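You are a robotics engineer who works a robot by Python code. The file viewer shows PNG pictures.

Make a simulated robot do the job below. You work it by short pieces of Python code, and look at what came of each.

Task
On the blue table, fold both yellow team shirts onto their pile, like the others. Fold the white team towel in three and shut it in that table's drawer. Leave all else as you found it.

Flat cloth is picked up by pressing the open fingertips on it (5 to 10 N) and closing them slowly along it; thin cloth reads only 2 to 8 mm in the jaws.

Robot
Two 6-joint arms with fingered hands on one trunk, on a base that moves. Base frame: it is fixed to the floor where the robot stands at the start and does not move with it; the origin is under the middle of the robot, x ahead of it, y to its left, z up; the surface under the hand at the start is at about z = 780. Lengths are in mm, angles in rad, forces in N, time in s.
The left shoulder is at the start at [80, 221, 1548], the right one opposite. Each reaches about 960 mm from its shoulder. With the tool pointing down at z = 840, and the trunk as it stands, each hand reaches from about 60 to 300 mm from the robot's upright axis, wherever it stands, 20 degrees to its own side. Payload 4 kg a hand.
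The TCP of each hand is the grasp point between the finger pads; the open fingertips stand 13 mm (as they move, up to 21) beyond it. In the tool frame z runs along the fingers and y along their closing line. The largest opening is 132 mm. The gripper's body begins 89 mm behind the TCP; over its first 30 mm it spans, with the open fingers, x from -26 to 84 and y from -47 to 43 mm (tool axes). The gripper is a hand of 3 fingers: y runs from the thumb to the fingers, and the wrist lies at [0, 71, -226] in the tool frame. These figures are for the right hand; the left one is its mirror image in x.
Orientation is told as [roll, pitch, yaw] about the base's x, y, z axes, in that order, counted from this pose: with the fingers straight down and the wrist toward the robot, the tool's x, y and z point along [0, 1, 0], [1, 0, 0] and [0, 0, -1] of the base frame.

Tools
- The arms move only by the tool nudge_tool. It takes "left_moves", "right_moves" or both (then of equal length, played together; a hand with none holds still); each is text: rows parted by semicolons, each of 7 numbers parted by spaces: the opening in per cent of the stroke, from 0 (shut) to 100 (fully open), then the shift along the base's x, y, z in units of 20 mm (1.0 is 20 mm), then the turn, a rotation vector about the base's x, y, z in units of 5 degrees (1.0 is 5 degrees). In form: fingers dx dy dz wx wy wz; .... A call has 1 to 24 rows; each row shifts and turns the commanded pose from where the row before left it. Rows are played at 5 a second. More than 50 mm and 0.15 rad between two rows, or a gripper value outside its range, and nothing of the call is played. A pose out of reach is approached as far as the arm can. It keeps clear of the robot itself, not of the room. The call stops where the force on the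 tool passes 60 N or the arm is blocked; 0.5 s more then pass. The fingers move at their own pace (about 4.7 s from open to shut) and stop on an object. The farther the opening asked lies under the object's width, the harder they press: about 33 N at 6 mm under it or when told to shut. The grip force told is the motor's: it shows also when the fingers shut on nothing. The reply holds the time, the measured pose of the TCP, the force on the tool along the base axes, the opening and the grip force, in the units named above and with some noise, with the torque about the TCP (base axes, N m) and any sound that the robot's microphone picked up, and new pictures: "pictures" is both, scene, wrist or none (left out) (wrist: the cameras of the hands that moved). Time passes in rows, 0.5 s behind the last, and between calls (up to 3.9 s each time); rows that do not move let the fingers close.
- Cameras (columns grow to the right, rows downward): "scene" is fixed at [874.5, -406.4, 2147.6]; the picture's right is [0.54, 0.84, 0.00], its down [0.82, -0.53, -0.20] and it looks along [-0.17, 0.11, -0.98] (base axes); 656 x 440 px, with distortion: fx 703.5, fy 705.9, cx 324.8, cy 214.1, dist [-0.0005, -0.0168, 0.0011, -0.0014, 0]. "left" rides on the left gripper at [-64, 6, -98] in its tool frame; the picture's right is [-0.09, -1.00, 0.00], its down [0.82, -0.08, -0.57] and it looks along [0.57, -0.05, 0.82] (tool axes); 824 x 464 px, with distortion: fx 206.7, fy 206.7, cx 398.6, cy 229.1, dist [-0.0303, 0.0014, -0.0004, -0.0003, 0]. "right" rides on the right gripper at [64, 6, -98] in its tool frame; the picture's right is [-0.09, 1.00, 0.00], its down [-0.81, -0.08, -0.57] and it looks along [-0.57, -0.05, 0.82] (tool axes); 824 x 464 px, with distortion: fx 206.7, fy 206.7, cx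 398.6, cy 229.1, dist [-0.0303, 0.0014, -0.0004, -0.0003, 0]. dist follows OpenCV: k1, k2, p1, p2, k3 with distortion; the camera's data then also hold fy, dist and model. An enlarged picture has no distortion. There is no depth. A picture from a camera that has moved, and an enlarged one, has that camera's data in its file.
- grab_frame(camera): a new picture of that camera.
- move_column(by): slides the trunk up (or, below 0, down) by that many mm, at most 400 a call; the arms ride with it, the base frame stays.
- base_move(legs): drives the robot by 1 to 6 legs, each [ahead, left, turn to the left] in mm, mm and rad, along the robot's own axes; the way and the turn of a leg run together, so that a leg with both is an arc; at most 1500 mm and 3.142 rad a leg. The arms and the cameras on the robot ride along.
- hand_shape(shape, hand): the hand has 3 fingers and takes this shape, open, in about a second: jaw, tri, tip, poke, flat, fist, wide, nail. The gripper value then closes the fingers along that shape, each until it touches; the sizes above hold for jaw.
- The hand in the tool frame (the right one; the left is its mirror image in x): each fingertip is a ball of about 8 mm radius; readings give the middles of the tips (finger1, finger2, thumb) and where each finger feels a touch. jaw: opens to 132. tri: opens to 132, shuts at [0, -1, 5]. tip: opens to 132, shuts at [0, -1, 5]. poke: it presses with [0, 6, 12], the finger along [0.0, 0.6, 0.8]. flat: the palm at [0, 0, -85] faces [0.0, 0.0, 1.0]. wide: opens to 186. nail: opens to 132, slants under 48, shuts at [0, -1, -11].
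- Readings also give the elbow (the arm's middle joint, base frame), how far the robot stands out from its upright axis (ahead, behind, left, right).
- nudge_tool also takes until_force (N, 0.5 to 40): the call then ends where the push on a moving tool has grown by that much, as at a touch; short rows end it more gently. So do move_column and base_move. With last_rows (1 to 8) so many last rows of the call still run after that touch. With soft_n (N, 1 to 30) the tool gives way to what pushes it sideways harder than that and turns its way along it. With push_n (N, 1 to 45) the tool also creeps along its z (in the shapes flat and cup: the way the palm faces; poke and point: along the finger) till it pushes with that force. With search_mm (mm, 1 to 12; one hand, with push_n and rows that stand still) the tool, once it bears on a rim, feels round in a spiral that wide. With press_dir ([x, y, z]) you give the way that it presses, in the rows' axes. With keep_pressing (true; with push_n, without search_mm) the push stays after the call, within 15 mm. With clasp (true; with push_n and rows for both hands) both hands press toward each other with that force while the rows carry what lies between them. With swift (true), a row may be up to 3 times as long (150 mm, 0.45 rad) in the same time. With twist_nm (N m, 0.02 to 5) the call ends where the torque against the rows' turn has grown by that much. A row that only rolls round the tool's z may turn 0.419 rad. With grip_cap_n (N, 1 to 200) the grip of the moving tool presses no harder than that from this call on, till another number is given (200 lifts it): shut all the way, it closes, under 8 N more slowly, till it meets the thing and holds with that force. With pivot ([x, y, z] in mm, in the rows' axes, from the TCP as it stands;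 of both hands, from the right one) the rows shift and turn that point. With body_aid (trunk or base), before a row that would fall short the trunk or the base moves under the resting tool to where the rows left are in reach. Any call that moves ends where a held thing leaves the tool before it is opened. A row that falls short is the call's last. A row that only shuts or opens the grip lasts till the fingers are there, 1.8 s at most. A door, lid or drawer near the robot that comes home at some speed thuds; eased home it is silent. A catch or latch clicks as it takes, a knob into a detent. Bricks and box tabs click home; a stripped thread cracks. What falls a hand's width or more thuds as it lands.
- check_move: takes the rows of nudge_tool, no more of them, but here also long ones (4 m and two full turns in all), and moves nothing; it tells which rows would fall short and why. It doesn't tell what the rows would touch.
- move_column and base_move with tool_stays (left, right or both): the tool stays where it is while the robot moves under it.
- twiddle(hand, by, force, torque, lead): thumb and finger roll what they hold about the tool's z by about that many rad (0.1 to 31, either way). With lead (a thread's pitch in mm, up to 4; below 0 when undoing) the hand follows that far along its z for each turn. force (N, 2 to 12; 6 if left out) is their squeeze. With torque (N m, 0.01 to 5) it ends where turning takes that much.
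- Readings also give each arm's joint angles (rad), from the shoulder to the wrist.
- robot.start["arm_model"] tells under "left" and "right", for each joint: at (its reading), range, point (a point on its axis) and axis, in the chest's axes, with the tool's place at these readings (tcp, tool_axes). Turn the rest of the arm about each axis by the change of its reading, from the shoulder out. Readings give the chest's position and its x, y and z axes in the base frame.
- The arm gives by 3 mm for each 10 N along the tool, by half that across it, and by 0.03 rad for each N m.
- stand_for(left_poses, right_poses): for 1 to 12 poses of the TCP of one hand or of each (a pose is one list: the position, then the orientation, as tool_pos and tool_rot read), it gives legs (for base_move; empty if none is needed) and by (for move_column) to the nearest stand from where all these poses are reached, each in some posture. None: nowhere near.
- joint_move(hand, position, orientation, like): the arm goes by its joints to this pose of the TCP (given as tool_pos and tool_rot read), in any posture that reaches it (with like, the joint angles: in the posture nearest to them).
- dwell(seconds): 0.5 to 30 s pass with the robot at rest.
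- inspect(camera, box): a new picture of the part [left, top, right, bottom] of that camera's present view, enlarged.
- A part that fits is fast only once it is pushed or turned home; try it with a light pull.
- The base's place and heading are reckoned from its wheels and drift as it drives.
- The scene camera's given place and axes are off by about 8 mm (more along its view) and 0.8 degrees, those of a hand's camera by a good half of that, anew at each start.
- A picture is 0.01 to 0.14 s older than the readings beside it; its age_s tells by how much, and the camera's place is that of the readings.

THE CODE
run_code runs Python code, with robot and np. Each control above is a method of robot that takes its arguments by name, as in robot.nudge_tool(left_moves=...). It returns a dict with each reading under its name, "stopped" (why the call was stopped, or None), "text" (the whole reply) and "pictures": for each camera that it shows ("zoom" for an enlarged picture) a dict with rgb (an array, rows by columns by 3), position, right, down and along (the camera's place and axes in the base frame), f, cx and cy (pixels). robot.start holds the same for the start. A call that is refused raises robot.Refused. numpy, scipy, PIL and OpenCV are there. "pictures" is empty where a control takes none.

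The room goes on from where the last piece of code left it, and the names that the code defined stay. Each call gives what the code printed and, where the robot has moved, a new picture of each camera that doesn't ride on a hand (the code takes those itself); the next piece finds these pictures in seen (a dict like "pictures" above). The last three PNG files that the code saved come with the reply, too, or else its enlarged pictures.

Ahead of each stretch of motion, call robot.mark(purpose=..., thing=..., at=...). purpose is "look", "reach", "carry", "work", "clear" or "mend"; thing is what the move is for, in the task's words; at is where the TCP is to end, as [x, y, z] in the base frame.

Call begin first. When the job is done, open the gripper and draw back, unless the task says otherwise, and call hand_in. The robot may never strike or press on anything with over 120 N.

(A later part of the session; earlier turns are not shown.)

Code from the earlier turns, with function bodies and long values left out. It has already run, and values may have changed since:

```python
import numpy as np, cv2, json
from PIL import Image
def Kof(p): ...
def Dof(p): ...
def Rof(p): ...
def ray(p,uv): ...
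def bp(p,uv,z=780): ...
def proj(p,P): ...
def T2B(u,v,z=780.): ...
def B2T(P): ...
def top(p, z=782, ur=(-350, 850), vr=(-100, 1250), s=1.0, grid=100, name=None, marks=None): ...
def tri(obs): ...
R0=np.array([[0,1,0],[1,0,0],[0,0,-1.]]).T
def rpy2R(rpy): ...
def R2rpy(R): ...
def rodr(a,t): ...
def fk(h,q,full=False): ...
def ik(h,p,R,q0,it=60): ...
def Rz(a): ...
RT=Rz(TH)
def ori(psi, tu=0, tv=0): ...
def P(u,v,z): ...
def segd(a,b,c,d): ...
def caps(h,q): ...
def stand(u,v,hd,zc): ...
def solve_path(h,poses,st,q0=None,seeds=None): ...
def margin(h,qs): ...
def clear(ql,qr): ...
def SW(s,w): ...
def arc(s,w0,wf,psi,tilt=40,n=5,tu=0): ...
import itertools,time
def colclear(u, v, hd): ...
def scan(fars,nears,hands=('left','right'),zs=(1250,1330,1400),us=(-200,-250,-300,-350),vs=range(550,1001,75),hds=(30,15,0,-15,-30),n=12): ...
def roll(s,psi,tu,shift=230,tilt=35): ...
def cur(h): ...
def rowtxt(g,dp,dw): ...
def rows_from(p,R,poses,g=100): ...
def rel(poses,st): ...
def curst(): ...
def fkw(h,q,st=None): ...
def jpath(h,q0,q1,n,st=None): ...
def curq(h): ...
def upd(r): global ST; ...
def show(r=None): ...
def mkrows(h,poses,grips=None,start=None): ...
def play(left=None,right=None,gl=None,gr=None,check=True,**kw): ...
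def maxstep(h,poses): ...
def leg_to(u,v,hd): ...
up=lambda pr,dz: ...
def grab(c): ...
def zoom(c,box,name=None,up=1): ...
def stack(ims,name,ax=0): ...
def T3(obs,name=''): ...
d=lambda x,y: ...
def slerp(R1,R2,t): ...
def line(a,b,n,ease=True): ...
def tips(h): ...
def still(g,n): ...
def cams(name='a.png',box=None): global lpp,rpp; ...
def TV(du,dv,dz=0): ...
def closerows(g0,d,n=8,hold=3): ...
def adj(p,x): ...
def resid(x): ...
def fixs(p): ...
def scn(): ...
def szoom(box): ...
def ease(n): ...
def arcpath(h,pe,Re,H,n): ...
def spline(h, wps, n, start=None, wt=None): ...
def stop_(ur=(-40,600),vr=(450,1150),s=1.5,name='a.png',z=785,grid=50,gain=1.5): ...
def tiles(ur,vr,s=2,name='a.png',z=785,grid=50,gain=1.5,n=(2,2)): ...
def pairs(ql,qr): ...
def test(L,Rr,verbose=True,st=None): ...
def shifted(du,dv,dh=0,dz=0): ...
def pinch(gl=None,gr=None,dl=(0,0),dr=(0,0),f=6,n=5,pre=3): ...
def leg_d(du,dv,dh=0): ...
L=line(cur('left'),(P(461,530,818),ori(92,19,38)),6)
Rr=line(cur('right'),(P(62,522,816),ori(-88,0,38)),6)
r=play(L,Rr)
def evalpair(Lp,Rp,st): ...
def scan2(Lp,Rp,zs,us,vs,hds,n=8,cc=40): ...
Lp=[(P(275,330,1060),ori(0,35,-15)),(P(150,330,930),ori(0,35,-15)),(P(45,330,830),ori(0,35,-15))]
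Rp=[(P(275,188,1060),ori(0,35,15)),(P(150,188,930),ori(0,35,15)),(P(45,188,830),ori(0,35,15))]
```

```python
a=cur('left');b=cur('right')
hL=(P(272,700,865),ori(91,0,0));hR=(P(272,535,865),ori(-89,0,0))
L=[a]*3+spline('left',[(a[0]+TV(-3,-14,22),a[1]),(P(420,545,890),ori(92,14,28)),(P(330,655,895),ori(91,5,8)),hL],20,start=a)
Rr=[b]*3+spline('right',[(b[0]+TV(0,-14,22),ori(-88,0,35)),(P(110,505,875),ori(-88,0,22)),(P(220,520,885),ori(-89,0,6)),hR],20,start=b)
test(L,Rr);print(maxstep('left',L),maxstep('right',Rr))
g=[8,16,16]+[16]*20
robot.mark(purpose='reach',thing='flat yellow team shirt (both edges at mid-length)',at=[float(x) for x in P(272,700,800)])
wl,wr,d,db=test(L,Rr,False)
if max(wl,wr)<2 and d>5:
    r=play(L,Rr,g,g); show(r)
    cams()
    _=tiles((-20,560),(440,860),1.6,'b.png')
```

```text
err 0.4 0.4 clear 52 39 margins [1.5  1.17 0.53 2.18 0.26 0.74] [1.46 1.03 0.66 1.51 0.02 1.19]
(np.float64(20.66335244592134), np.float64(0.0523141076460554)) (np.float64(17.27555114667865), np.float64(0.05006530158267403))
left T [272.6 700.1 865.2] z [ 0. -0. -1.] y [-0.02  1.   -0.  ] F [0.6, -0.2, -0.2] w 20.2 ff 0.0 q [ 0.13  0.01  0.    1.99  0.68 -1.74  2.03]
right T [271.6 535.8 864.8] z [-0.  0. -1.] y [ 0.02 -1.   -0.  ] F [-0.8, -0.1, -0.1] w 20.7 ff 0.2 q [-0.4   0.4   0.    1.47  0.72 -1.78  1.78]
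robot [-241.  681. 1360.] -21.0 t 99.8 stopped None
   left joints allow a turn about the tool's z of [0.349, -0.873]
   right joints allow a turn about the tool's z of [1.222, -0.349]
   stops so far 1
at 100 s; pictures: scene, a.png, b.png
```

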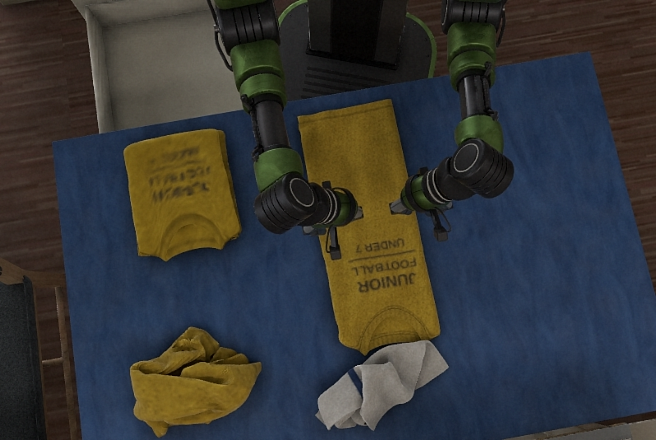

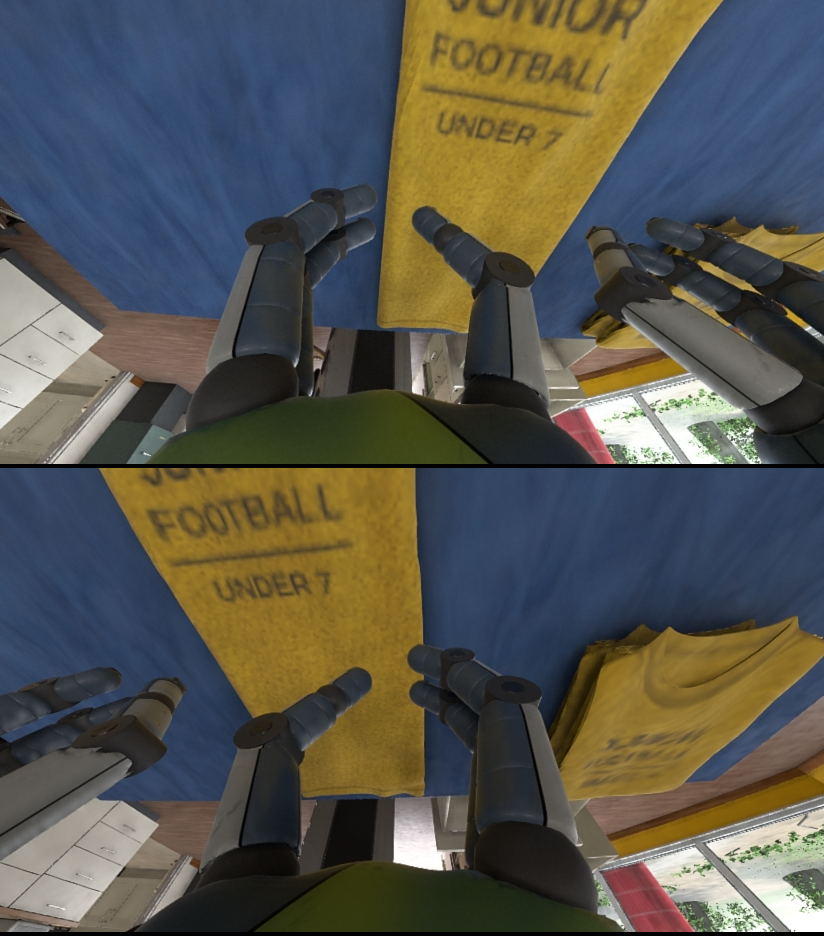

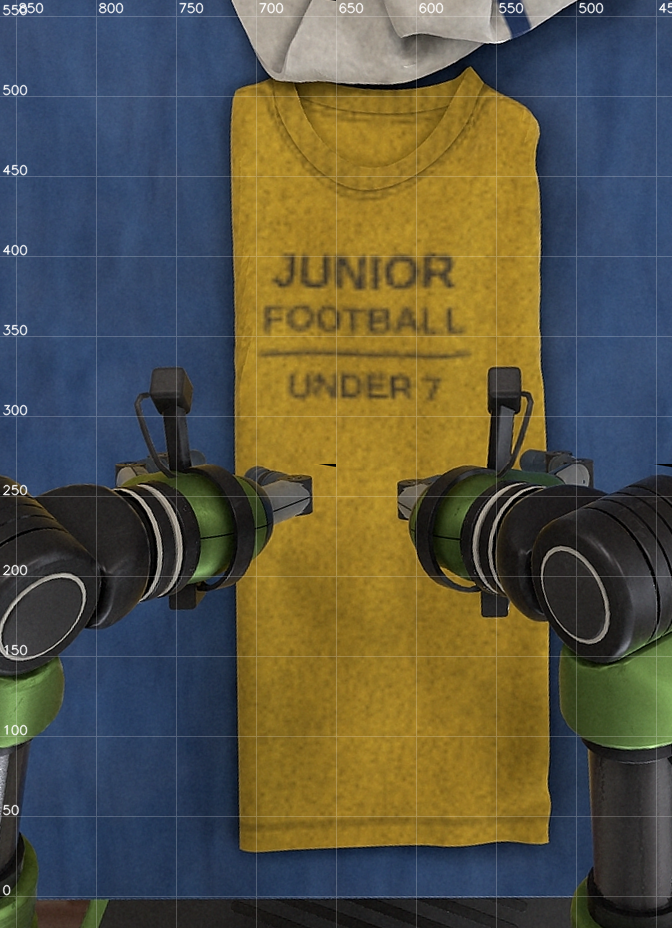

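```python
stack([top(lpp,z=785,ur=(200,380),vr=(640,760),s=3.5,grid=20),top(rpp,z=785,ur=(200,380),vr=(470,590),s=3.5,grid=20),top(rpp,z=803,ur=(0,320),vr=(120,400),s=2.2,grid=20)],'a.png',1)
_=tiles((-20,320),(100,420),2.5,'b.png',z=803,n=(1,1),grid=20)
zp=zoom('right',[530,120,824,340],'c.png',1.5)
for tv,tu in ((35,0),(35,25),(20,25)):
    Lp=[(P(285,345,1060),ori(90,tu,-tv)),(P(150,345,930),ori(90,tu,-tv)),(P(45,345,830),ori(90,tu,-tv))]
    Rp=[(P(285,180,1060),ori(-90,tu,tv)),(P(150,180,930),ori(-90,tu,tv)),(P(45,180,830),ori(-90,tu,tv))]
    print(tv,tu,'B',[ (evalpair(Lp,Rp,stand(-241,681,-21,zc)) or [0])[:3] for zc in (1360,1440,1500)])
    scan2(Lp,Rp,(1360,1440,1500),(-240,-300,-360,-420),(300,400,500,600,680),(0,-21,-35,-50),n=6)
```

```text
35 0 B [[0], [0], [0]]
(93, 1500, -420, 300, 0, 105, 84, np.float64(0.31))
(78, 1440, -420, 300, 0, 105, 69, np.float64(0.26))
(60, 1360, -420, 300, 0, 105, 63, np.float64(0.2))
(21, 1440, -420, 400, 0, 105, 60, np.float64(0.07))
(-15, 1500, -420, 400, 0, 105, 70, np.float64(-0.05))
35 25 B [[0], [0], [0]]
(81, 1500, -420, 300, 0, 105, 46, np.float64(0.48))
(75, 1500, -420, 400, 0, 105, 45, np.float64(0.25))
(73, 1440, -420, 300, 0, 105, 38, np.float64(0.44))
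(65, 1360, -420, 300, 0, 105, 30, np.float64(0.4))
(57, 1440, -420, 400, 0, 105, 43, np.float64(0.19))
(53, 1440, -420, 400, -21, 105, 18, np.float64(0.32))
20 25 B [[0], [0], [0]]
(78, 1440, -420, 500, -21, 105, 43, np.float64(0.29))
(78, 1500, -420, 400, 0, 105, 43, np.float64(0.39))
(75, 1500, -360, 500, -21, 105, 40, np.float64(0.29))
(73, 1440, -420, 400, 0, 105, 38, np.float64(0.32))
(70, 1500, -420, 300, 0, 105, 35, np.float64(0.53))
(69, 1360, -420, 400, 0, 105, 34, np.float64(0.24))
at 100 s; pictures: a.png, b.png, c.png
```

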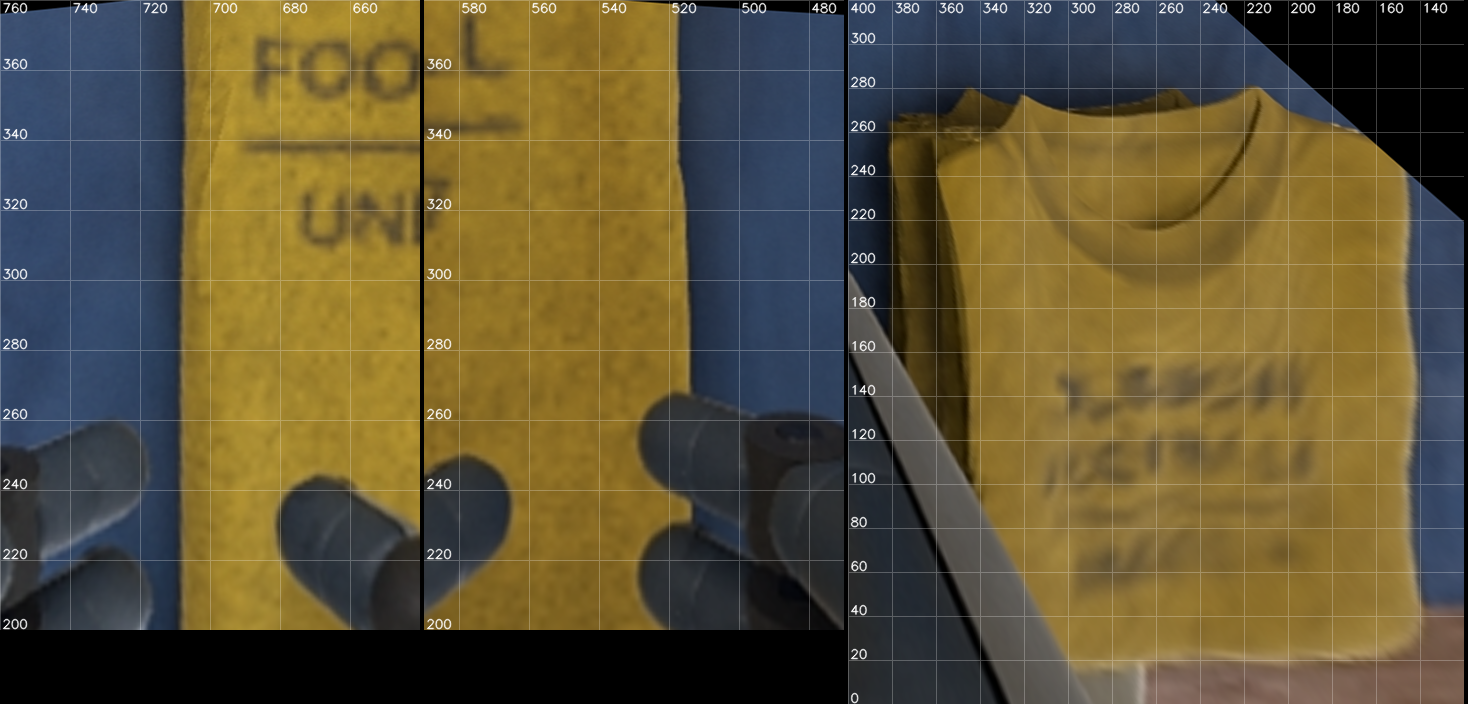

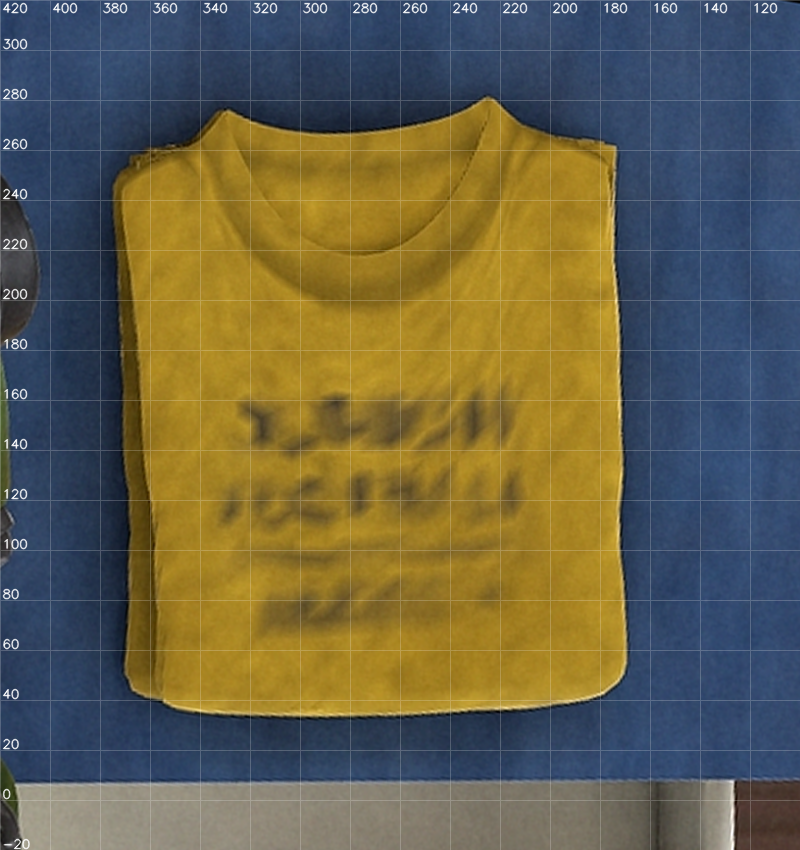

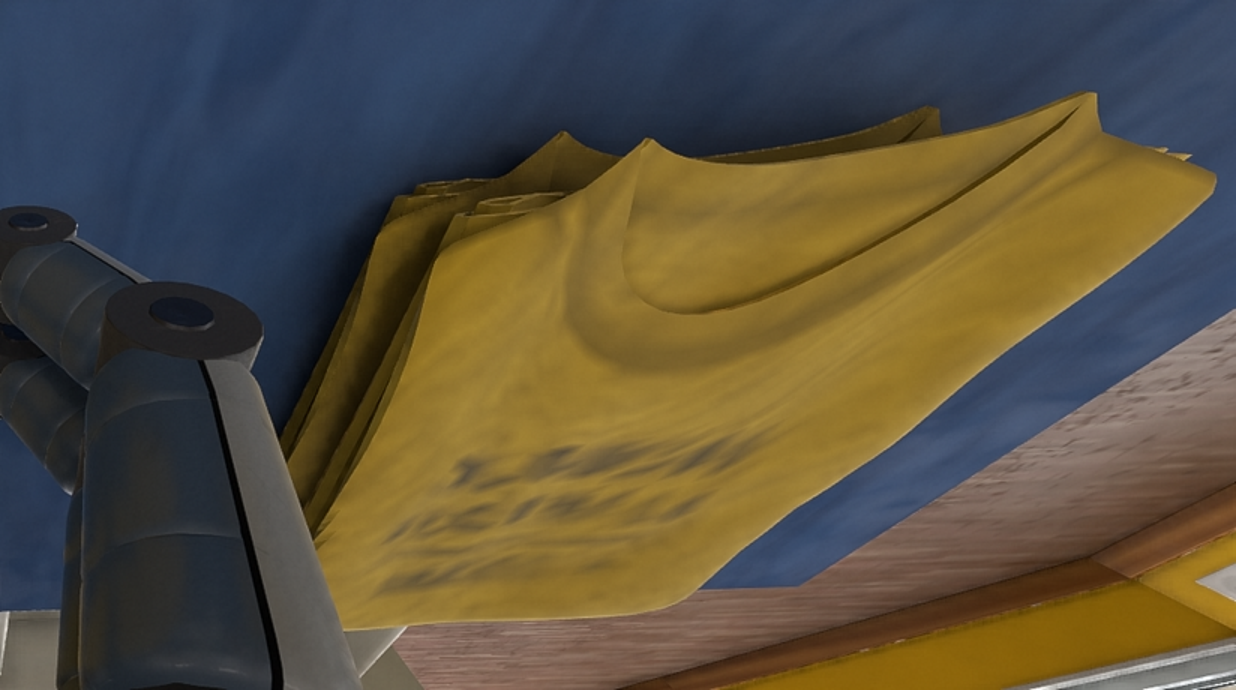

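```python
SOFF=TV(0,-5)
def ori2(psi,tu=0,tv=0,yaw=0):
    return RT@Rz(np.radians(yaw))@rodr(np.array([0,1.,0]),-np.radians(tu))@rodr(np.array([1.,0,0]),np.radians(tv))@Rz(np.radians(psi))@R0
def both(u,vc,z,half,tv,tu,yaw=0):
    c,s=np.cos(np.radians(yaw)),np.sin(np.radians(yaw))
    return (P(u-s*half,vc+c*half,z),ori2(90,tu,-tv,yaw)),(P(u+s*half,vc-c*half,z),ori2(-90,tu,tv,yaw))
for tv,tu in ((45,30),(45,15),(35,30)):
    ps=[both(295,270,1075,69,tv,5),both(160,265,945,69,tv,tu*.6),both(45,261,845,69,tv,tu),both(45,261,870,110,tv,tu)]
    print(tv,tu);scan2([p[0] for p in ps],[p[1] for p in ps],(1360,1440),(-400,-430),(270,330,390),(0,-8),n=4)
for z,tv in ((800,0),(900,20),(1000,35),(1075,45),(1075,30)):
    a,b=both(261,611,z,69,tv,0);print(z,tv,end=' ');test([a],[b])
```

```text
45 30
(57, 1440, -430, 270, 0, 78, 57, np.float64(0.19))
(51, 1360, -430, 270, 0, 78, 46, np.float64(0.17))
(51, 1440, -400, 270, 0, 78, 42, np.float64(0.17))
(48, 1360, -430, 270, -8, 78, 31, np.float64(0.16))
45 15
(57, 1440, -430, 270, 0, 78, 69, np.float64(0.19))
(51, 1360, -430, 270, 0, 78, 59, np.float64(0.17))
(51, 1440, -400, 270, 0, 78, 53, np.float64(0.17))
(48, 1360, -430, 270, -8, 78, 45, np.float64(0.16))
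35 30
(77, 1440, -430, 270, 0, 78, 42, np.float64(0.34))
(71, 1360, -430, 270, 0, 78, 36, np.float64(0.28))
(62, 1440, -400, 270, 0, 78, 27, np.float64(0.31))
(61, 1440, -430, 330, -8, 78, 26, np.float64(0.23))
800 0 err 0.1 0.1 clear 28 55 margins [1.8  1.12 0.73 2.2  0.44 1.06] [1.45 1.51 1.23 2.16 0.38 1.31]
900 20 err 0.0 0.0 clear 78 59 margins [1.6  1.12 0.54 1.81 0.31 1.02] [1.59 1.53 1.08 1.78 0.22 1.22]
1000 35 err 0.4 0.3 clear 78 76 margins [1.48 1.17 0.43 1.5  0.27 0.86] [1.68 1.58 0.99 1.46 0.17 1.04]
1075 45 err 0.0 0.0 clear 78 96 margins [1.41 1.24 0.37 1.3  0.31 0.72] [1.72 1.63 0.95 1.26 0.21 0.91]
1075 30 err 0.0 0.0 clear 78 118 margins [1.51 1.33 0.3  1.53 0.18 0.59] [1.65 1.64 0.86 1.49 0.11 0.83]
at 100 s; pictures: none, as the robot has not moved
```

```python
gL=(P(261,694,800),ori(90,0,0)); gR=(P(262,528,800),ori(-90,0,0))
r=play(line(cur('left'),gL,6),line(cur('right'),gR,6),15,15)
r=upd(robot.nudge_tool(left_moves=still(15,4),right_moves=still(15,4),push_n=6))
print(tips('left'),tips('right'))
cams('a.png',box=[270,130,530,280])
r=pinch(15,15,(0,-9),(0,9),f=6,pre=1); show(r)
cams('b.png',box=[270,130,530,280])
```

```text
[[272.12 711.59 790.5 ]
 [248.61 712.17 792.25]
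 [261.01 676.14 793.02]] [[273.92 509.4  792.56]
 [250.02 510.9  792.24]
 [261.62 546.7  792.8 ]]
left T [260.4 684.8 792.7] z [ 0. -0. -1.] y [-0.01  1.   -0.  ] F [0.7, 1.7, 5.6] w 10.6 ff 33.5 q [ 0.09 -0.05  0.    1.83  0.67 -1.56  1.92]
right T [262.1 536.3 792.4] z [ 0.   -0.01 -1.  ] y [-0. -1.  0.] F [-1.8, -0.8, 7.8] w 10.1 ff 33.3 q [-0.41  0.35  0.    1.33  0.69 -1.62  1.67]
robot [-241.  681. 1360.] -21.0 t 108.3 stopped None
   left_mean force [0.42, 1.37, 5.12]
   right_mean force [-1.1, -1.01, 6.31]
   left joints allow a turn about the tool's z of [0.698, -0.873]
   right joints allow a turn about the tool's z of [1.222, -0.698]
   stops so far 1
at 109 s; pictures: scene, a.png, b.png
```

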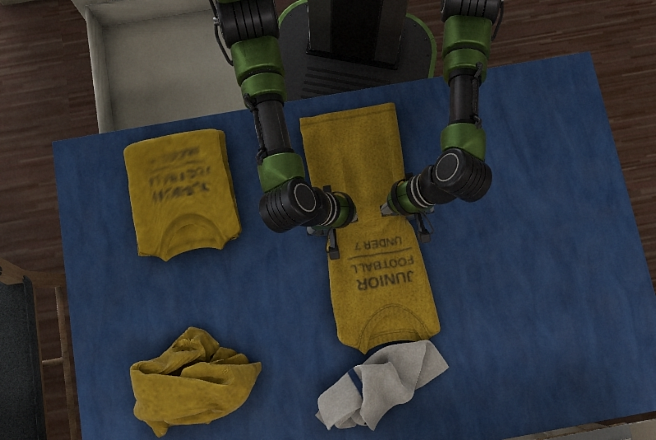

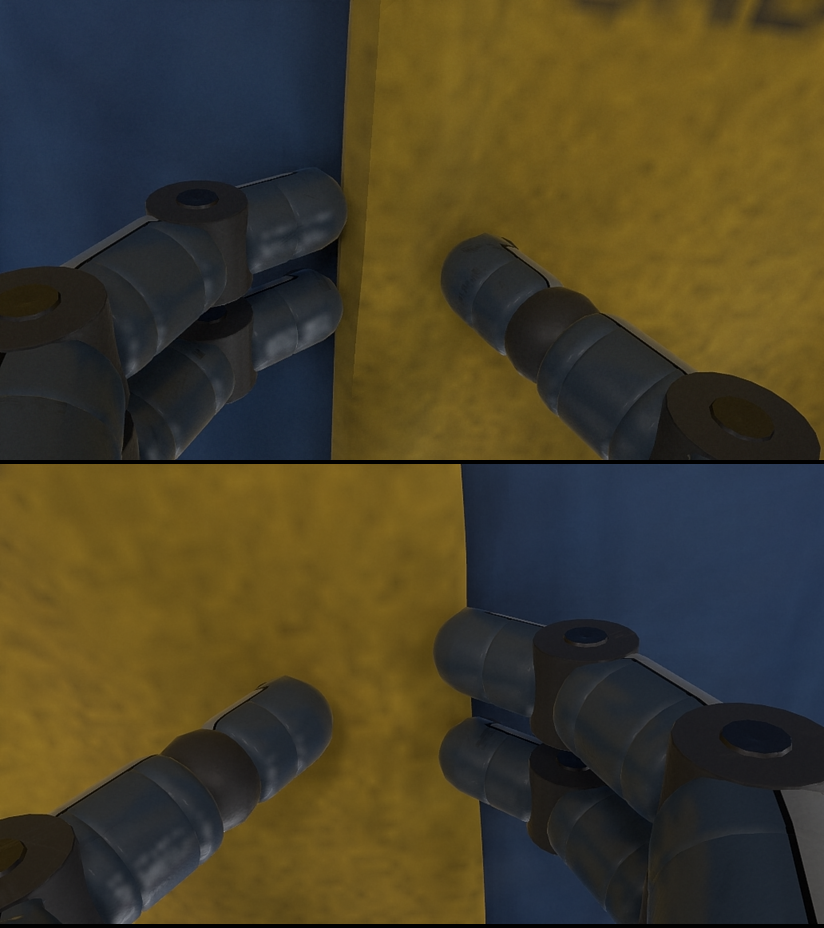

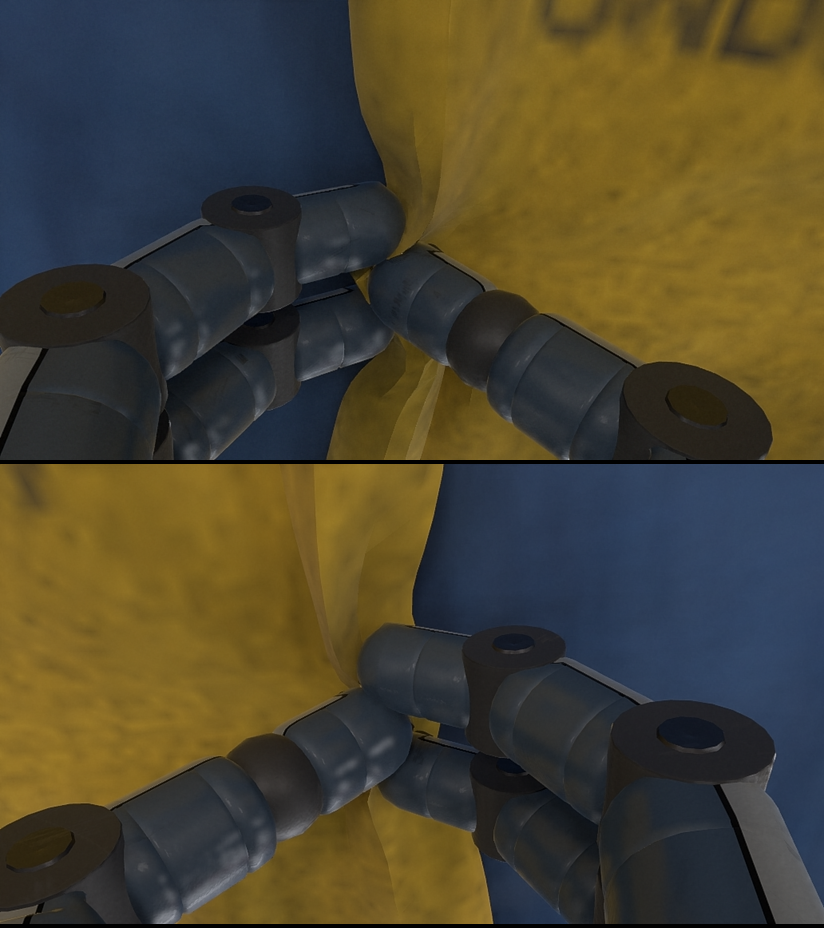

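```python
show()
robot.mark(purpose='carry',thing='flat yellow team shirt: halve it and lay it on the pile',at=[float(x) for x in P(45,335,845)])
wp=[both(261,610.5,850,74.5,10,0),both(261,610.5,950,75,28,0),both(261,610.5,1080,75,40,0)]
L=spline('left',[w[0] for w in wp],18);Rr=spline('right',[w[1] for w in wp],18)
test(L,Rr)
r=play(L,Rr); show(r)
cams()
```

```text
left T [260.4 684.8 792.7] z [ 0. -0. -1.] y [-0.01  1.   -0.  ] F [0.7, 1.7, 5.6] w 10.6 ff 33.5 q [ 0.09 -0.05  0.    1.83  0.67 -1.56  1.92]
right T [262.1 536.3 792.4] z [ 0.   -0.01 -1.  ] y [-0. -1.  0.] F [-1.8, -0.8, 7.8] w 10.1 ff 33.3 q [-0.41  0.35  0.    1.33  0.69 -1.62  1.67]
robot [-241.  681. 1360.] -21.0 t 108.3 stopped None
err 0.4 0.4 clear 44 54 margins [1.43 1.11 0.34 1.37 0.24 0.66] [1.47 1.51 0.92 1.32 0.15 0.87]
left T [ 261.4  685.7 1076.9] z [-0.   -0.64 -0.77] y [ 0.    0.77 -0.64] F [2.5, -1.5, -1.1] w 9.2 ff 33.1 q [ 0.44  0.12  0.    2.24  1.5  -1.76  2.34]
right T [ 261.2  535.9 1076.5] z [ 0.    0.64 -0.77] y [-0.   -0.77 -0.64] F [-0.1, -0.2, -2.4] w 4.9 ff 32.9 q [-0.16  0.49  0.    1.67  1.53 -1.84  2.14]
robot [-241.  681. 1360.] -21.0 t 112.7 stopped None
   left joints allow a turn about the tool's z of [0.524, -0.698]
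   right joints allow a turn about the tool's z of [0.873, -0.175]
   stops so far 1
at 114 s; pictures: scene, a.png
```

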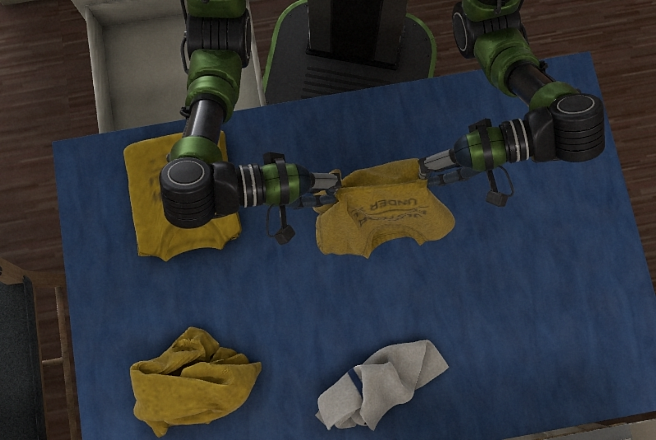

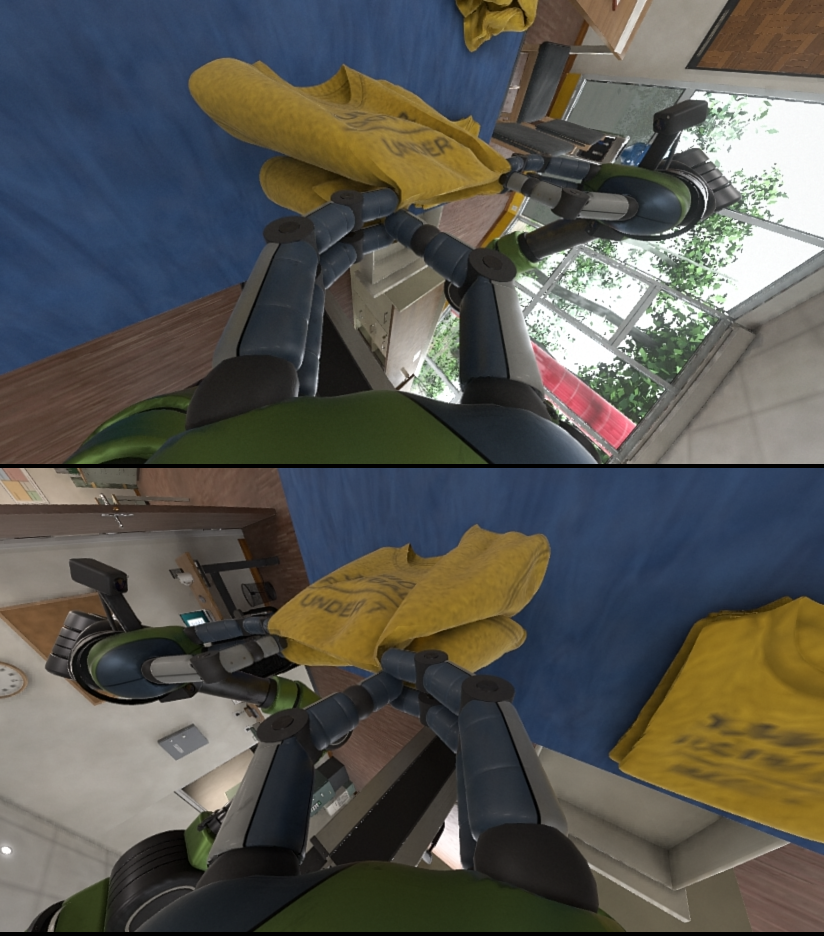

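```python
z3=szoom([290,140,480,270]); Image.fromarray(np.clip(z3['rgb']*1.5,0,255).astype(np.uint8)).resize((1115,755),Image.BICUBIC).save('a.png')
zl_=zoom('left',[170,30,540,260],'b.png',1.5); zr_=zoom('right',[250,40,580,240],'c.png',1.5)
```

```text
at 114 s; pictures: a.png, b.png, c.png
```

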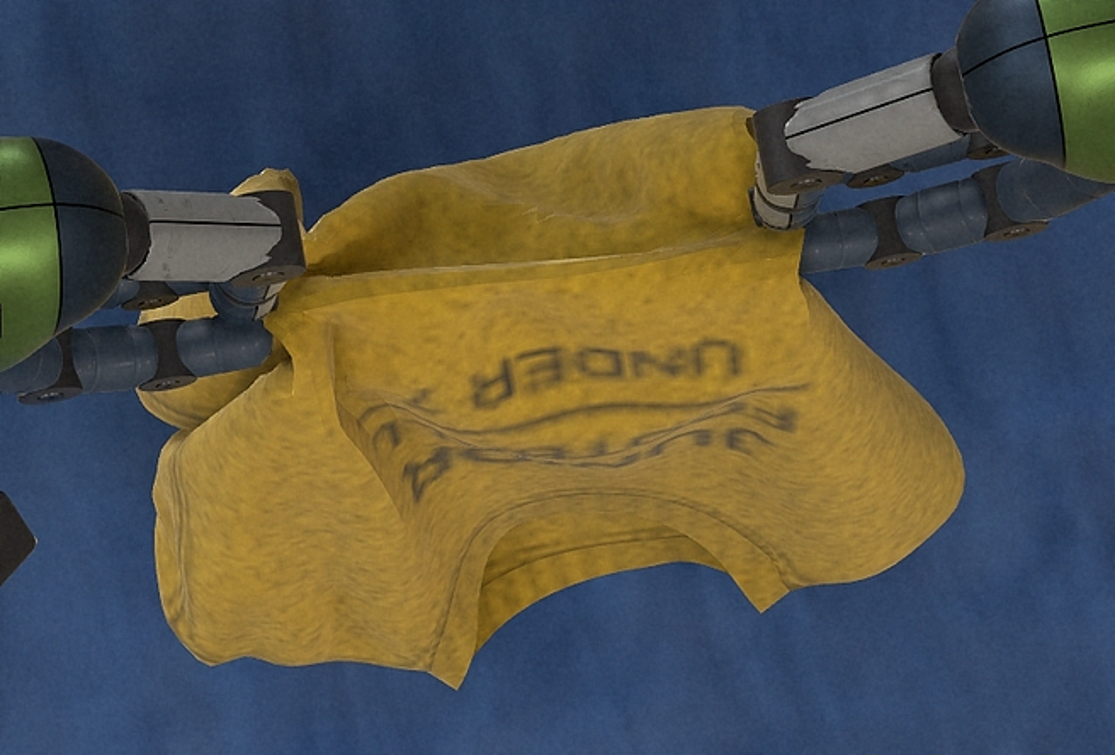

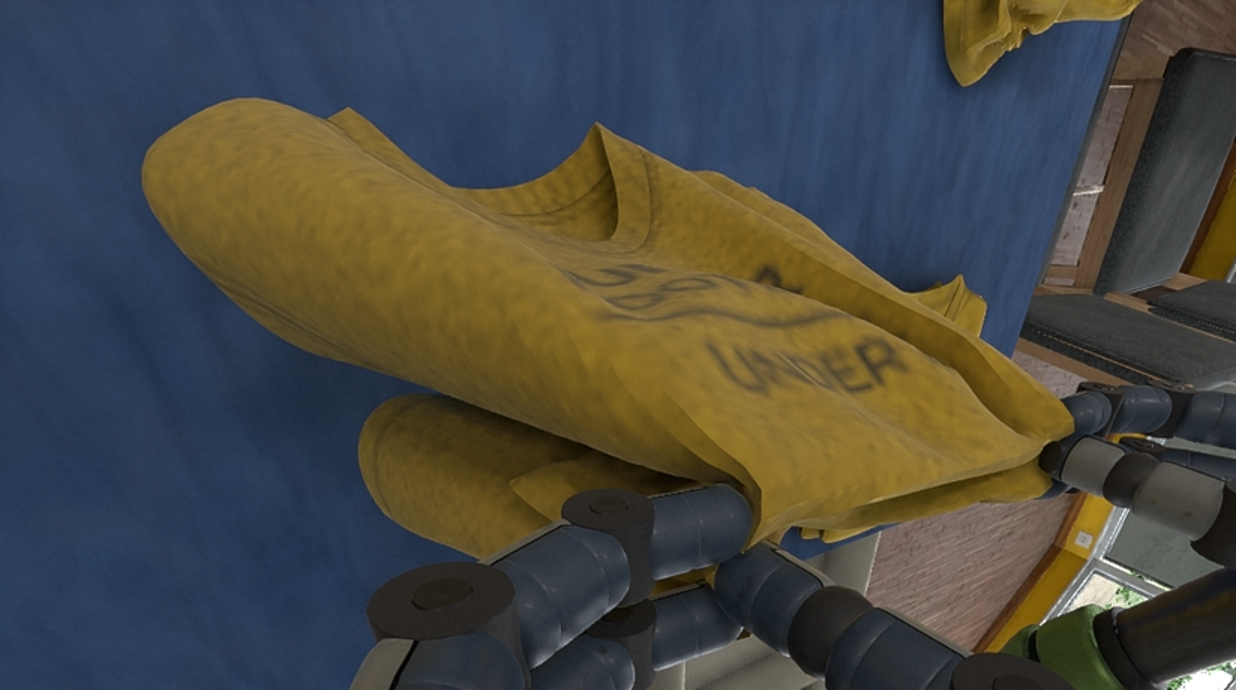

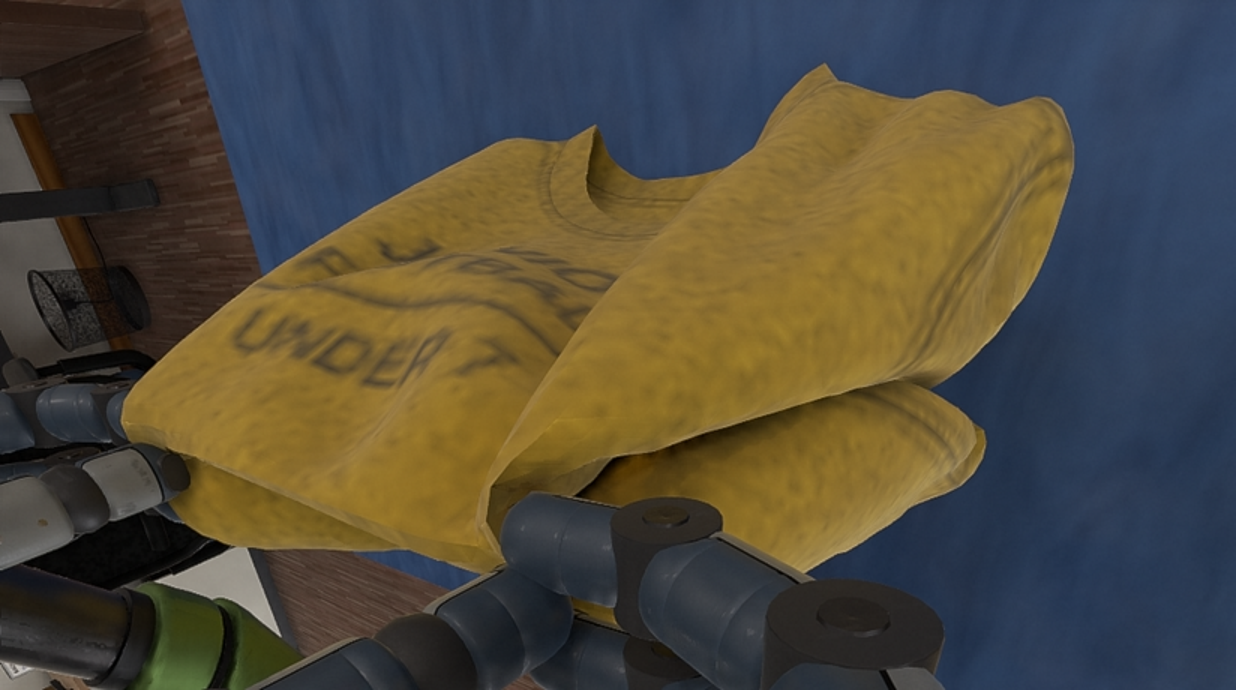

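```python
VC=820
ps=[both(35,VC,1045,75,40,0),both(160,VC,925,75,40,-10),both(285,VC,822,75,40,-20)]
print('lay');scan2([p[0] for p in ps],[p[1] for p in ps],(1360,1420),(-220,-260,-300,-340),(760,VC),(0,-10),n=8)
def pair(u,vc,z,half,psi,tu=0,tv=0):
    return (P(u,vc+half,z),ori2(psi,tu,-tv)),(P(u,vc-half,z),ori2(-psi,tu,tv))
for psi in (120,135,150):
  for zc in (1300,1360,1440):
    row=[]
    for ahead in (280,340,400,500,600,680,720,760):
        a,b=pair(ahead-250,VC,795,57,psi); e=evalpair([a],[b],stand(-250,VC,0,zc)); row.append((ahead,e and (e[0],e[1],float(e[2]))))
    print(psi,zc,row)
```

```text
lay
(-21, 1420, -260, 820, 0, 90, 6, np.float64(-0.07))
(-33, 1360, -300, 820, 0, 90, 31, np.float64(-0.11))
(-36, 1360, -300, 760, 0, 90, 35, np.float64(-0.12))
(-45, 1420, -220, 820, 0, 90, -3, np.float64(-0.15))
(-60, 1360, -260, 820, 0, 90, 14, np.float64(-0.2))
120 1300 [(280, (4, 37, -0.05)), (340, (4, 41, 0.06)), (400, (4, 42, 0.19)), (500, (4, 57, 0.46)), (600, (4, 107, 0.63)), (680, (4, 163, 0.73)), (720, (4, 196, 0.61)), (760, (4, 239, 0.19))]
120 1360 [(280, (4, 37, 0.11)), (340, (4, 41, 0.21)), (400, (4, 42, 0.34)), (500, (4, 54, 0.6)), (600, (4, 104, 0.76)), (680, (4, 165, 0.67)), (720, (4, 206, 0.34)), (760, None)]
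120 1440 [(280, (4, 37, 0.36)), (340, (4, 41, 0.45)), (400, (4, 42, 0.57)), (500, (4, 54, 0.8)), (600, (4, 110, 0.8)), (680, (4, 195, 0.18)), (720, None), (760, None)]
135 1300 [(280, (4, 30, -0.06)), (340, (4, 39, 0.04)), (400, (4, 41, 0.16)), (500, (4, 51, 0.33)), (600, (4, 97, 0.41)), (680, (4, 150, 0.49)), (720, (4, 182, 0.54)), (760, (4, 220, 0.37))]
135 1360 [(280, (4, 31, 0.03)), (340, (4, 38, 0.19)), (400, (4, 42, 0.28)), (500, (4, 49, 0.38)), (600, (4, 93, 0.47)), (680, (4, 151, 0.57)), (720, (4, 189, 0.47)), (760, None)]
135 1440 [(280, (4, 31, 0.07)), (340, (4, 39, 0.25)), (400, (4, 42, 0.36)), (500, (4, 49, 0.48)), (600, (4, 98, 0.59)), (680, (4, 172, 0.35)), (720, None), (760, None)]
150 1300 [(280, (4, 23, -0.06)), (340, None), (400, None), (500, (4, 48, 0.04)), (600, (4, 89, 0.12)), (680, (4, 140, 0.18)), (720, (4, 171, 0.22)), (760, (4, 207, 0.28))]
150 1360 [(280, (4, 23, 0.1)), (340, None), (400, None), (500, (4, 46, 0.06)), (600, (4, 85, 0.15)), (680, (4, 140, 0.23)), (720, (4, 177, 0.28)), (760, (4, 238, -0.07))]
150 1440 [(280, (4, 23, 0.15)), (340, None), (400, None), (500, (4, 46, 0.1)), (600, (4, 89, 0.21)), (680, (4, 158, 0.34)), (720, None), (760, None)]
at 114 s; pictures: none, as the robot has not moved
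```

```python
for tv in (10,20,30):
    ps=[both(35,VC,1045,75,tv,0),both(160,VC,925,75,30,-5),both(285,VC,822,75,40,-10)]
    print('lay',tv);scan2([p[0] for p in ps],[p[1] for p in ps],(1360,1420),(-230,-260,-300,-340),(VC,),(0,),n=8)
for tv in (20,30):
  ps=[(P(35,VC+75,1045),ori2(110,0,-tv)),(P(35,VC-75,1045),ori2(-110,0,tv))]
  print(tv,[ (u,zc,(evalpair([ps[0]],[ps[1]],stand(u,VC,0,zc)) or [0])[:3]) for u in (-230,-260) for zc in (1360,1420)])
```

```text
lay 10
(-45, 1420, -300, 820, 0, 78, 40, np.float64(-0.15))
(-75, 1420, -260, 820, 0, 78, 38, np.float64(-0.25))
lay 20
(-30, 1360, -340, 820, 0, 90, 66, np.float64(-0.1))
(-36, 1420, -300, 820, 0, 90, 35, np.float64(-0.12))
(-66, 1360, -300, 820, 0, 90, 50, np.float64(-0.22))
(-66, 1420, -260, 820, 0, 90, 29, np.float64(-0.22))
lay 30
(-18, 1360, -340, 820, 0, 90, 59, np.float64(-0.06))
(-18, 1420, -300, 820, 0, 90, 27, np.float64(-0.06))
(-48, 1420, -260, 820, 0, 90, 17, np.float64(-0.16))
(-51, 1360, -300, 820, 0, 90, 41, np.float64(-0.17))
(-66, 1420, -230, 820, 0, 90, 15, np.float64(-0.22))
20 [(-230, 1360, [0]), (-230, 1420, [0]), (-260, 1360, [0]), (-260, 1420, [0])]
30 [(-230, 1360, [0]), (-230, 1420, [0]), (-260, 1360, [0]), (-260, 1420, (90, 17, np.float64(-0.21)))]
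at 114 s; pictures: none, as the robot has not moved
```

```python
robot.mark(purpose='mend',thing='flat yellow team shirt: set it on the table to refold the sagged side flaps',at=[float(x) for x in P(285,VC+75,822)])
r=upd(robot.move_column(by=60))
r=upd(robot.base_move(legs=[leg_to(-265,VC,0)])); show(r)
wp=[both(120,VC+25,1085,75,40,0,6),both(32,VC,1062,75,40,0)]
L=spline('left',[w[0] for w in wp],14);Rr=spline('right',[w[1] for w in wp],14)
wl,wr,d,db=test(L,Rr);print(maxstep('left',L),maxstep('right',Rr))
if max(wl,wr)<2 and d>5:
    r=play(L,Rr); show(r)
    cams()
```

```text
left T [ 201.4 1000.9 1136.3] z [ 0.22 -0.6  -0.77] y [-0.27  0.72 -0.63] F [2.7, -0.2, -0.3] w 8.8 ff 32.8 q [ 0.44  0.12  0.    2.24  1.5  -1.76  2.34]
right T [ 254.6  860.4 1136.4] z [-0.23  0.6  -0.77] y [ 0.27 -0.72 -0.64] F [0.2, -0.3, -3.2] w 4.7 ff 32.6 q [-0.16  0.49  0.    1.67  1.53 -1.84  2.14]
robot [-268.  814. 1420.] 0.0 t 118.4 stopped None
   stops so far 1
err 0.3 0.2 clear 88 8 margins [1.44 0.81 0.14 1.32 0.13 0.68] [1.65 0.81 0.14 1.33 0.16 0.82]
(np.float64(19.34719967098282), np.float64(0.03656043940222707)) (np.float64(23.903182270505457), np.float64(0.036433448015257774))
left T [  31.7  894.9 1062.4] z [ 0.   -0.64 -0.76] y [ 0.    0.76 -0.64] F [2.9, -0.3, -0.7] w 8.5 ff 33.2 q [ 0.26 -0.34  0.    2.43  1.54 -1.88  2.06]
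right T [  31.   744.9 1062.8] z [-0.    0.64 -0.76] y [ 0.   -0.76 -0.64] F [0.2, 0.4, -2.5] w 4.7 ff 33.1 q [ 0.22 -0.35  0.    2.43  1.53 -1.85  2.06]
robot [-268.  814. 1420.] 0.0 t 123.0 stopped None
   left joints allow a turn about the tool's z of [0.175, -0.349]
   right joints allow a turn about the tool's z of [0.698, -0.175]
   stops so far 1
at 125 s; pictures: scene, a.png
```

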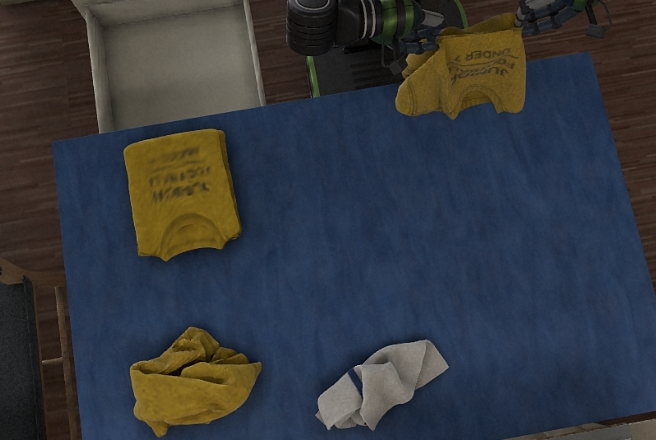

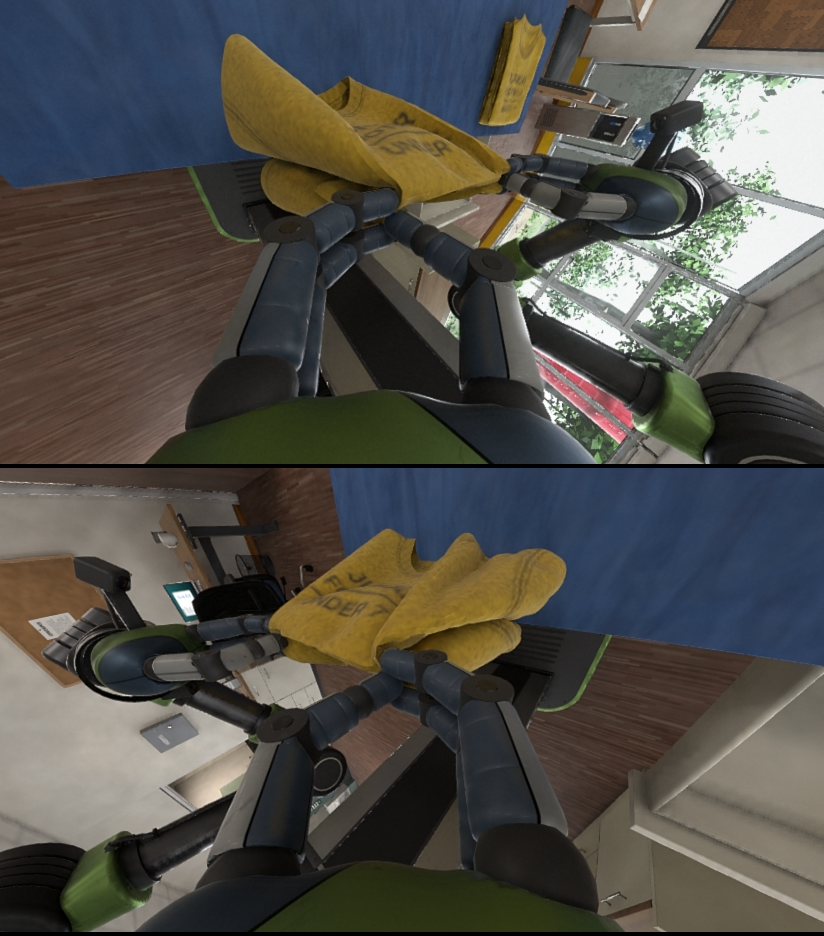

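```python
wp=[both(14,VC,1040,75,40,0),both(75,VC,1003,75,40,-3),both(175,VC,915,76,40,-8),both(282,VC,822,76,40,-15)]
L=spline('left',[w[0] for w in wp],22,wt=[40,70,130,140]);Rr=spline('right',[w[1] for w in wp],22,wt=[40,70,130,140])
wl,wr,d,db=test(L,Rr);print(maxstep('left',L),maxstep('right',Rr))
if max(wl,wr)<2 and d>5:
    r=play(L,Rr); show(r)
    cams()
    _=tiles((-40,400),(600,1040),1.8,'b.png')
```

```text
err 0.3 0.3 clear 90 2 margins [1.59 0.74 0.14 1.33 0.12 0.97] [1.63 0.74 0.14 1.34 0.15 0.97]
(np.float64(23.87823624853567), np.float64(0.01791826137453808)) (np.float64(23.86601898604569), np.float64(0.017918261374538044))
left T [281.7 896.1 821.5] z [-0.2  -0.64 -0.74] y [-0.16  0.77 -0.62] F [1.9, 0.0, -0.3] w 7.0 ff 32.6 q [ 0.12  0.44  0.    0.8   1.36 -1.66  1.47]
right T [282.5 744.2 822.1] z [-0.19  0.64 -0.74] y [-0.17 -0.77 -0.62] F [-0.5, -0.1, -2.4] w 4.7 ff 33.4 q [ 0.1   0.43  0.    0.81  1.36 -1.64  1.48]
robot [-268.  814. 1420.] 0.0 t 130.0 stopped None
   left joints allow a turn about the tool's z of [0.524, -1.222]
   right joints allow a turn about the tool's z of [1.222, -0.524]
   stops so far 1
at 131 s; pictures: scene, a.png, b.png
```

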